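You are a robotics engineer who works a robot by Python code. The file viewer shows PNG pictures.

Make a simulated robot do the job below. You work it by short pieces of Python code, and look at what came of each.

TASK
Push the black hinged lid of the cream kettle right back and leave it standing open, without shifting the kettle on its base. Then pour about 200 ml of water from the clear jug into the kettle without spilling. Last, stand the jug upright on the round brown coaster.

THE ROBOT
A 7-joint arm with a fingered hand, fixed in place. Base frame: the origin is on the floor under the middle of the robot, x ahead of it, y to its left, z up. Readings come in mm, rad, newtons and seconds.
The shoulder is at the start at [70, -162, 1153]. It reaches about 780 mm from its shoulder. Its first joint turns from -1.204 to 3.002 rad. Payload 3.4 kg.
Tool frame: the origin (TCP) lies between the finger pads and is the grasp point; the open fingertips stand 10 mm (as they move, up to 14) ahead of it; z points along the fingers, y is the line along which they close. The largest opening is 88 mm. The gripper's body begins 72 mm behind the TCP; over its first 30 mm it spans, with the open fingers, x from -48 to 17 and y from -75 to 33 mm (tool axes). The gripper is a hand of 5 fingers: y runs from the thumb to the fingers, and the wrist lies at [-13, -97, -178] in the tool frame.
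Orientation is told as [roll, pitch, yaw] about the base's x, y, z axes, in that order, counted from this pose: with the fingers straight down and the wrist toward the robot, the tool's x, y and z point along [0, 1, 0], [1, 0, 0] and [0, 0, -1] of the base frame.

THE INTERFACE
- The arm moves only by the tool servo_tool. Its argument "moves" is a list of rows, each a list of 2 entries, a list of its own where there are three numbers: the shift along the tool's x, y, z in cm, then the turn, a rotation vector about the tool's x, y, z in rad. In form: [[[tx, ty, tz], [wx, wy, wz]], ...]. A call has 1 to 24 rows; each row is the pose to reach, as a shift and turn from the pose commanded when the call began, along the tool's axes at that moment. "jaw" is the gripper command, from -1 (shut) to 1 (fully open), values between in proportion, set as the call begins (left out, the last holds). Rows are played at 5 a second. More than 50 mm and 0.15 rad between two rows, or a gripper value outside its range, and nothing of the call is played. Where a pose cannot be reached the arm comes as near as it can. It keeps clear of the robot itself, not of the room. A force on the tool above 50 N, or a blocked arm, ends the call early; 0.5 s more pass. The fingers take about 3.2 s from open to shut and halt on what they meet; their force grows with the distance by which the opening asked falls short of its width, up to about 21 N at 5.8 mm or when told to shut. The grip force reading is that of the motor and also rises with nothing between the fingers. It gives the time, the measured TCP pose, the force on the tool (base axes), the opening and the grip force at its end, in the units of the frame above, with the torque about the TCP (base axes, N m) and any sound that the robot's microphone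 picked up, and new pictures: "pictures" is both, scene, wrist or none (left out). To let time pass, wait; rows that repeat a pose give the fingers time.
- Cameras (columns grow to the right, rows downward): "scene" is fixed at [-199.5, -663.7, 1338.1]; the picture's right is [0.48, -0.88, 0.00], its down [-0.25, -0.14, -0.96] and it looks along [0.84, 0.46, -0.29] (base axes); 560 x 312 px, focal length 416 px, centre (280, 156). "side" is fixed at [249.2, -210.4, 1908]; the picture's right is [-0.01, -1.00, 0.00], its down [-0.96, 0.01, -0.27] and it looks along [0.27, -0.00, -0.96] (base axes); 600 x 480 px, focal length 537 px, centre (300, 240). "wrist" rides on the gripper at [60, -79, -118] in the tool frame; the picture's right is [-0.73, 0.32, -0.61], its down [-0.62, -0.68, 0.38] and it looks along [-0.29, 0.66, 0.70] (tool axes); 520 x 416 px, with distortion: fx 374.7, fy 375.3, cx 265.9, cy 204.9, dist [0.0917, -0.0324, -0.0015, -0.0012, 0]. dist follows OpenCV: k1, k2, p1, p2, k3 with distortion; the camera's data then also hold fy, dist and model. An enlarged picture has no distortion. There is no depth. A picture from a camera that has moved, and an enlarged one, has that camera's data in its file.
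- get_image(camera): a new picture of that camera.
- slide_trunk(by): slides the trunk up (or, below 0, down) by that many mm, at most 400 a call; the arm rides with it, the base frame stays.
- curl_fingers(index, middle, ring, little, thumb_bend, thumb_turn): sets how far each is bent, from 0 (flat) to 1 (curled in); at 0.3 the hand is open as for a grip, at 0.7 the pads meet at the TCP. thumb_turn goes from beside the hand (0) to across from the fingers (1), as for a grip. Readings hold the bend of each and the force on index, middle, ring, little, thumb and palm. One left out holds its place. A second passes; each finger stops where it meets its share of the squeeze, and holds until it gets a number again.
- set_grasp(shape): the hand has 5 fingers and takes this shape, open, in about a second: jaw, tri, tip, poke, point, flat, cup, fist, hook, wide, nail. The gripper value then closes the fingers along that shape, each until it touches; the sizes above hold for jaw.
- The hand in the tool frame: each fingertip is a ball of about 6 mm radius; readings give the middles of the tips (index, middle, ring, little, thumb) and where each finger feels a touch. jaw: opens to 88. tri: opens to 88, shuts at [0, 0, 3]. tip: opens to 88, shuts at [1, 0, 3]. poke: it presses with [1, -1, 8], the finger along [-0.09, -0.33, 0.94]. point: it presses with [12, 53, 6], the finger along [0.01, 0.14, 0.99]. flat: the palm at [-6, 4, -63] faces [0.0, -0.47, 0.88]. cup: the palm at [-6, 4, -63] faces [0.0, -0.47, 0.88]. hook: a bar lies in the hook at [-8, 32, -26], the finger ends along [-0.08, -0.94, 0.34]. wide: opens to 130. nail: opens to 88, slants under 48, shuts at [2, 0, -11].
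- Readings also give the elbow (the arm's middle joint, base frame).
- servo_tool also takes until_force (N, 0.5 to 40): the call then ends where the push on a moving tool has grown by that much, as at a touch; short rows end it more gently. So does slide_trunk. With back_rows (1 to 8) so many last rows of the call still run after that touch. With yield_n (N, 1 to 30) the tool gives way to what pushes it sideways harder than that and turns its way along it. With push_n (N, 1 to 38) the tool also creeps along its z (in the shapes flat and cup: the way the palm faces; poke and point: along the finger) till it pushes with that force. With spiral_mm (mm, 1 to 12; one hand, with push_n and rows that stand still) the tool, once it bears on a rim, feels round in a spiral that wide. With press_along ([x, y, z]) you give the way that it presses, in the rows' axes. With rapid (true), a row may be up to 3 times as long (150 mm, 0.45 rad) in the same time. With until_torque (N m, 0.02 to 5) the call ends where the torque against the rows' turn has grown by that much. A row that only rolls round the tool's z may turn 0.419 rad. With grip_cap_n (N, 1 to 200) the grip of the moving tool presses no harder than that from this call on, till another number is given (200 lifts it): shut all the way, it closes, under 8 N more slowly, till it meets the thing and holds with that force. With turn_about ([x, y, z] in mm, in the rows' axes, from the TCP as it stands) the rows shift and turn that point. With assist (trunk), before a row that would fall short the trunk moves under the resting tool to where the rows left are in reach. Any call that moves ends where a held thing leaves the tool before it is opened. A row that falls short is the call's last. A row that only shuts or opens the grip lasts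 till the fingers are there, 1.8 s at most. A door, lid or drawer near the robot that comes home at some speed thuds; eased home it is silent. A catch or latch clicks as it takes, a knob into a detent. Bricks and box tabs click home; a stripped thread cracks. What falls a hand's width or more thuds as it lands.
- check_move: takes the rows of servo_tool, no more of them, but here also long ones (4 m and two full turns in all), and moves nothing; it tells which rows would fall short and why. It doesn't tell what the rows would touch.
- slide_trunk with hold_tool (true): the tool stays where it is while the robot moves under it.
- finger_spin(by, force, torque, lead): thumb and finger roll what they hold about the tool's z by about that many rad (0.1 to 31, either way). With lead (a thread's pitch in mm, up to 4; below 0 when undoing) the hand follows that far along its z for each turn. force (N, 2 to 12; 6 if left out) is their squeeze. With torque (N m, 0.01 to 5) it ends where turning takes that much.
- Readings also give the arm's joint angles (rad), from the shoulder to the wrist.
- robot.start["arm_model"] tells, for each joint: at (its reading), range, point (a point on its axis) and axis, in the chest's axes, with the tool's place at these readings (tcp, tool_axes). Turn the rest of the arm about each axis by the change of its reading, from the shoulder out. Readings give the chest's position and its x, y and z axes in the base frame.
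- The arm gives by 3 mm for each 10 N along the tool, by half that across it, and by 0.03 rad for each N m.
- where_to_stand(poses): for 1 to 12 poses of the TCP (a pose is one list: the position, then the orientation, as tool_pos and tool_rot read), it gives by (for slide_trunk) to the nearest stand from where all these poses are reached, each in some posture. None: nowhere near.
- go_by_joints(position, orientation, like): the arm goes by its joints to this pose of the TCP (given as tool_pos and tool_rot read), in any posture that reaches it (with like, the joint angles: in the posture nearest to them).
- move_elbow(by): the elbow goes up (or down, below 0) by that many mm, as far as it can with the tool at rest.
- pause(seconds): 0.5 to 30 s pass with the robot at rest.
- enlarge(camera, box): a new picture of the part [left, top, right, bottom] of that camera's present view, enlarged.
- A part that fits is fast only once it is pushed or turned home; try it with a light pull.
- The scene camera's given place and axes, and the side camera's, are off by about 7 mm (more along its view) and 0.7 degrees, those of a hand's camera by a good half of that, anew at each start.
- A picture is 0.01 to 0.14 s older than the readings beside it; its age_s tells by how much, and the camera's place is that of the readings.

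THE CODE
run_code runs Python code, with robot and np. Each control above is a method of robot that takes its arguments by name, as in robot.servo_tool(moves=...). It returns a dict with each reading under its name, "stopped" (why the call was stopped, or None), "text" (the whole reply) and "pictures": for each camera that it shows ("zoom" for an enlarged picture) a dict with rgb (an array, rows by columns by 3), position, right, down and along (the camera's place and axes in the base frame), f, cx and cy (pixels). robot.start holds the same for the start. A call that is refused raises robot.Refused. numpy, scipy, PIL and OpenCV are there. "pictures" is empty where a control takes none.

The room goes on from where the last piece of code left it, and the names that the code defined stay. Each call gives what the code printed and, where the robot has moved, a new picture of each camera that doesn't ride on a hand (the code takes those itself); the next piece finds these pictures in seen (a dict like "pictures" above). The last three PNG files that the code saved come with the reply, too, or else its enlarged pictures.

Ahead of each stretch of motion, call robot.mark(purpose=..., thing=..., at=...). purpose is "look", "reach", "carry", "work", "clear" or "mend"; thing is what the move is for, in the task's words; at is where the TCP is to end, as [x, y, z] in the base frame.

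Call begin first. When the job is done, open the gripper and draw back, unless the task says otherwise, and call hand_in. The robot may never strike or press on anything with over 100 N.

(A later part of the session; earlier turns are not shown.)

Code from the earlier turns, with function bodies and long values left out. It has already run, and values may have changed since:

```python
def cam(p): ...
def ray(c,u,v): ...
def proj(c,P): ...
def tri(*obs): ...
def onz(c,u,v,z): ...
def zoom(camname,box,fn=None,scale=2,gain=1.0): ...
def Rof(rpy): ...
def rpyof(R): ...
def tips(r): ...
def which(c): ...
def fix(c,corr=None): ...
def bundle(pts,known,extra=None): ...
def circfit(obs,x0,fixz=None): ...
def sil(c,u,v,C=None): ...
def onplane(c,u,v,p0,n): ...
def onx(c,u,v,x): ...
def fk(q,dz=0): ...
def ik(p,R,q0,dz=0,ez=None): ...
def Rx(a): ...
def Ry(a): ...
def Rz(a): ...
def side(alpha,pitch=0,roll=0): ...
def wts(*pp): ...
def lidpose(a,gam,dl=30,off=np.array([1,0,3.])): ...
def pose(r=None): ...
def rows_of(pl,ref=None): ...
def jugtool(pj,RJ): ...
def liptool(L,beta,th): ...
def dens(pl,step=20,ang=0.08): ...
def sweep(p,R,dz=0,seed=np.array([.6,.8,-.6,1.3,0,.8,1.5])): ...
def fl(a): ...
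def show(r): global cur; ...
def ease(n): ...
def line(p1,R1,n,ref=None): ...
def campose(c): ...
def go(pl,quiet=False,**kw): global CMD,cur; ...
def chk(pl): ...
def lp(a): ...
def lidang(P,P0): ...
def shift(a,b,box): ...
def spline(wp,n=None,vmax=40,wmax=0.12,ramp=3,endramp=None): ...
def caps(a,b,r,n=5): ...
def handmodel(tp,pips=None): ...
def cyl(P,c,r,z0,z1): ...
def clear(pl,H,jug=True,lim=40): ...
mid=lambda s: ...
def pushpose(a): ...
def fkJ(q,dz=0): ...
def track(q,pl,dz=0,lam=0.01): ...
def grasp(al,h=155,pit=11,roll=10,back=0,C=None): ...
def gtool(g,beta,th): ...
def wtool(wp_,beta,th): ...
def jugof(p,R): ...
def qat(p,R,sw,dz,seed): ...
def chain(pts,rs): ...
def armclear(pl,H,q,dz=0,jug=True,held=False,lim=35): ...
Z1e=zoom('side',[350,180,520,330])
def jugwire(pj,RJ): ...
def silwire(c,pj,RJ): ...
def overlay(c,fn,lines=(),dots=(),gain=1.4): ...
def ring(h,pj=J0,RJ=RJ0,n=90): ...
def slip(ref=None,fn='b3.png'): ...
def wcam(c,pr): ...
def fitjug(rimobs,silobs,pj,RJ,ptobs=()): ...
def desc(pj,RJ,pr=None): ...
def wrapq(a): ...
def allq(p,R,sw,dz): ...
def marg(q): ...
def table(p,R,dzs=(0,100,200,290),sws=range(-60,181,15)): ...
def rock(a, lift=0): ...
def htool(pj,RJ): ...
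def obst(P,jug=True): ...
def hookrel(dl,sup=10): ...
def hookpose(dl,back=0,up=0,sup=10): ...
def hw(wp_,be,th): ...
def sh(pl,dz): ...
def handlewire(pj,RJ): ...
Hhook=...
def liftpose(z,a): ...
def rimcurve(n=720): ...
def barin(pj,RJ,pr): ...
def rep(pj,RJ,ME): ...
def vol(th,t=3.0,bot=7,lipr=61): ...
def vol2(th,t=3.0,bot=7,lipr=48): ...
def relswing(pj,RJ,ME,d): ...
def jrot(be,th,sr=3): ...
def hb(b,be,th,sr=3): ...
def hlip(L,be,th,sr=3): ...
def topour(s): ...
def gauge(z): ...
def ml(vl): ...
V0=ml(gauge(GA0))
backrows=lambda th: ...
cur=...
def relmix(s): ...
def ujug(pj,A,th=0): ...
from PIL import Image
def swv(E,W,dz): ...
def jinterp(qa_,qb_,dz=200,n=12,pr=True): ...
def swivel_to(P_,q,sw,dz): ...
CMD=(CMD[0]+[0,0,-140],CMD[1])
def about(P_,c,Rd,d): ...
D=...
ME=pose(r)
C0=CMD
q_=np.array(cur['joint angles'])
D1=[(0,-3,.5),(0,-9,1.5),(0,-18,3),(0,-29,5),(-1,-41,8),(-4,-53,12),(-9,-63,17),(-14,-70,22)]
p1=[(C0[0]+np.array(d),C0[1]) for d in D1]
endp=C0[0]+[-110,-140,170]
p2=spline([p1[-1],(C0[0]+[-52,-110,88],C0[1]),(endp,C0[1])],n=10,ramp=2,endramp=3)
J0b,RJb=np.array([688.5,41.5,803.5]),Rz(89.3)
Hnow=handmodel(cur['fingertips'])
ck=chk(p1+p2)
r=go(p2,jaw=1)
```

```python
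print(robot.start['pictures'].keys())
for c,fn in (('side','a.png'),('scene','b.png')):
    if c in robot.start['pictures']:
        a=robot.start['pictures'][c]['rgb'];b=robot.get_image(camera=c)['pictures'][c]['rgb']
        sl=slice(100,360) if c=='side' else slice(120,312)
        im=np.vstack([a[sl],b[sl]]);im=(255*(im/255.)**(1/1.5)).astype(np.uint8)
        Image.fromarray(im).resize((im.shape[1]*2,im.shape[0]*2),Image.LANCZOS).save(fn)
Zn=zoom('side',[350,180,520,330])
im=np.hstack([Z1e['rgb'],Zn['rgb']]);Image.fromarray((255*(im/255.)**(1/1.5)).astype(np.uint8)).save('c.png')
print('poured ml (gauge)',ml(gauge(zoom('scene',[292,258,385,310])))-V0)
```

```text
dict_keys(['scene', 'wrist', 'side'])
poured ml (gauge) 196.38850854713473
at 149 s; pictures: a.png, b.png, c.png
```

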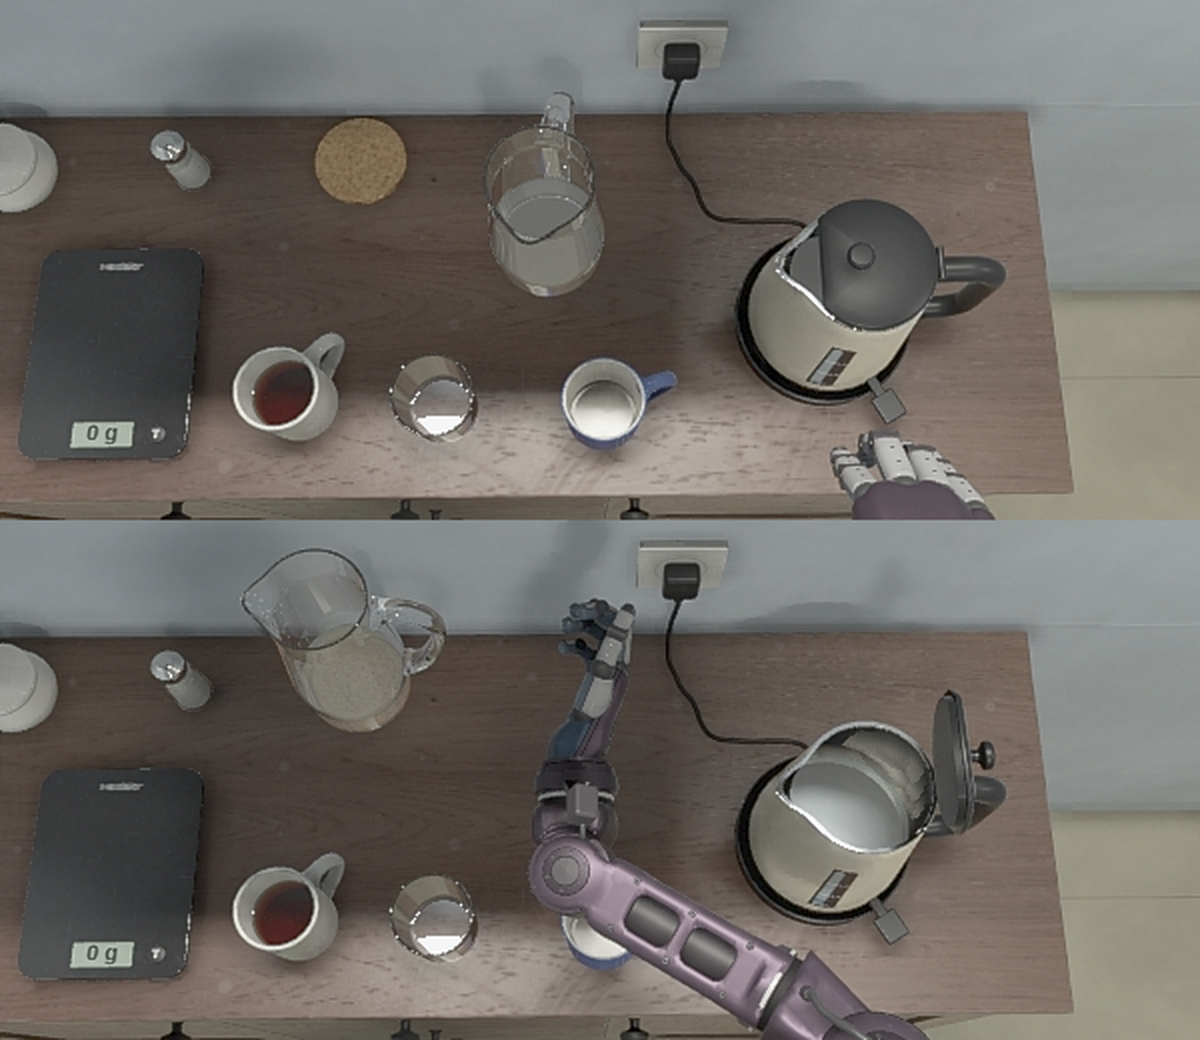

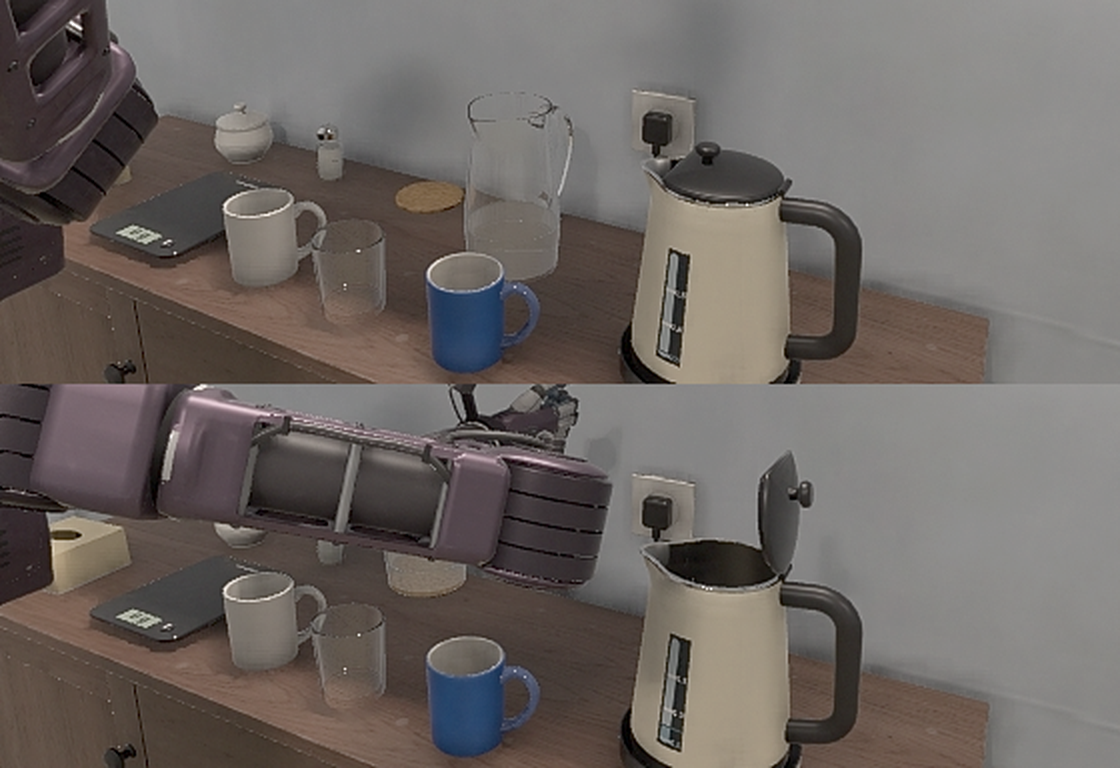

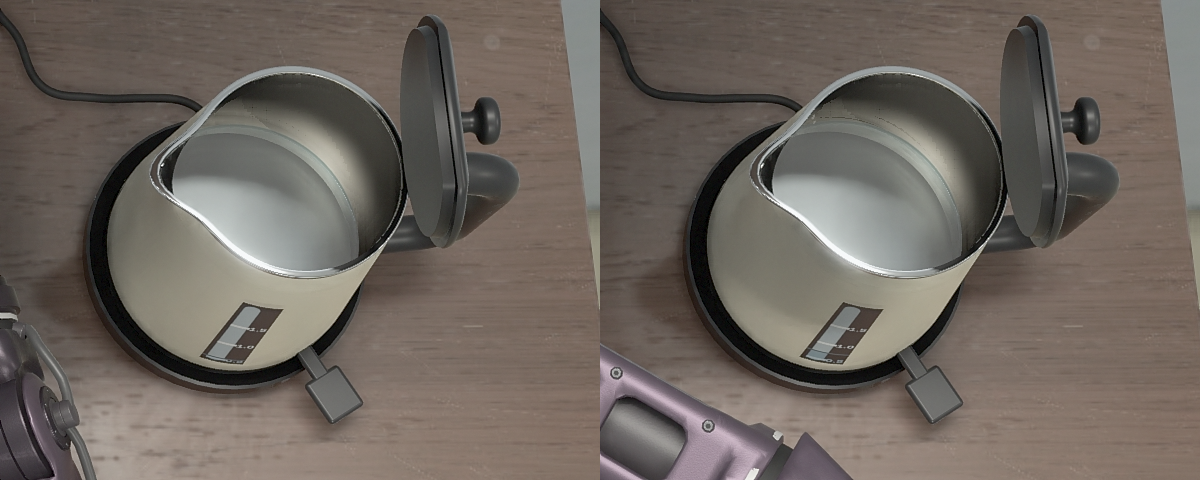

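Request:
hand_in()

```text
Handed in.
```

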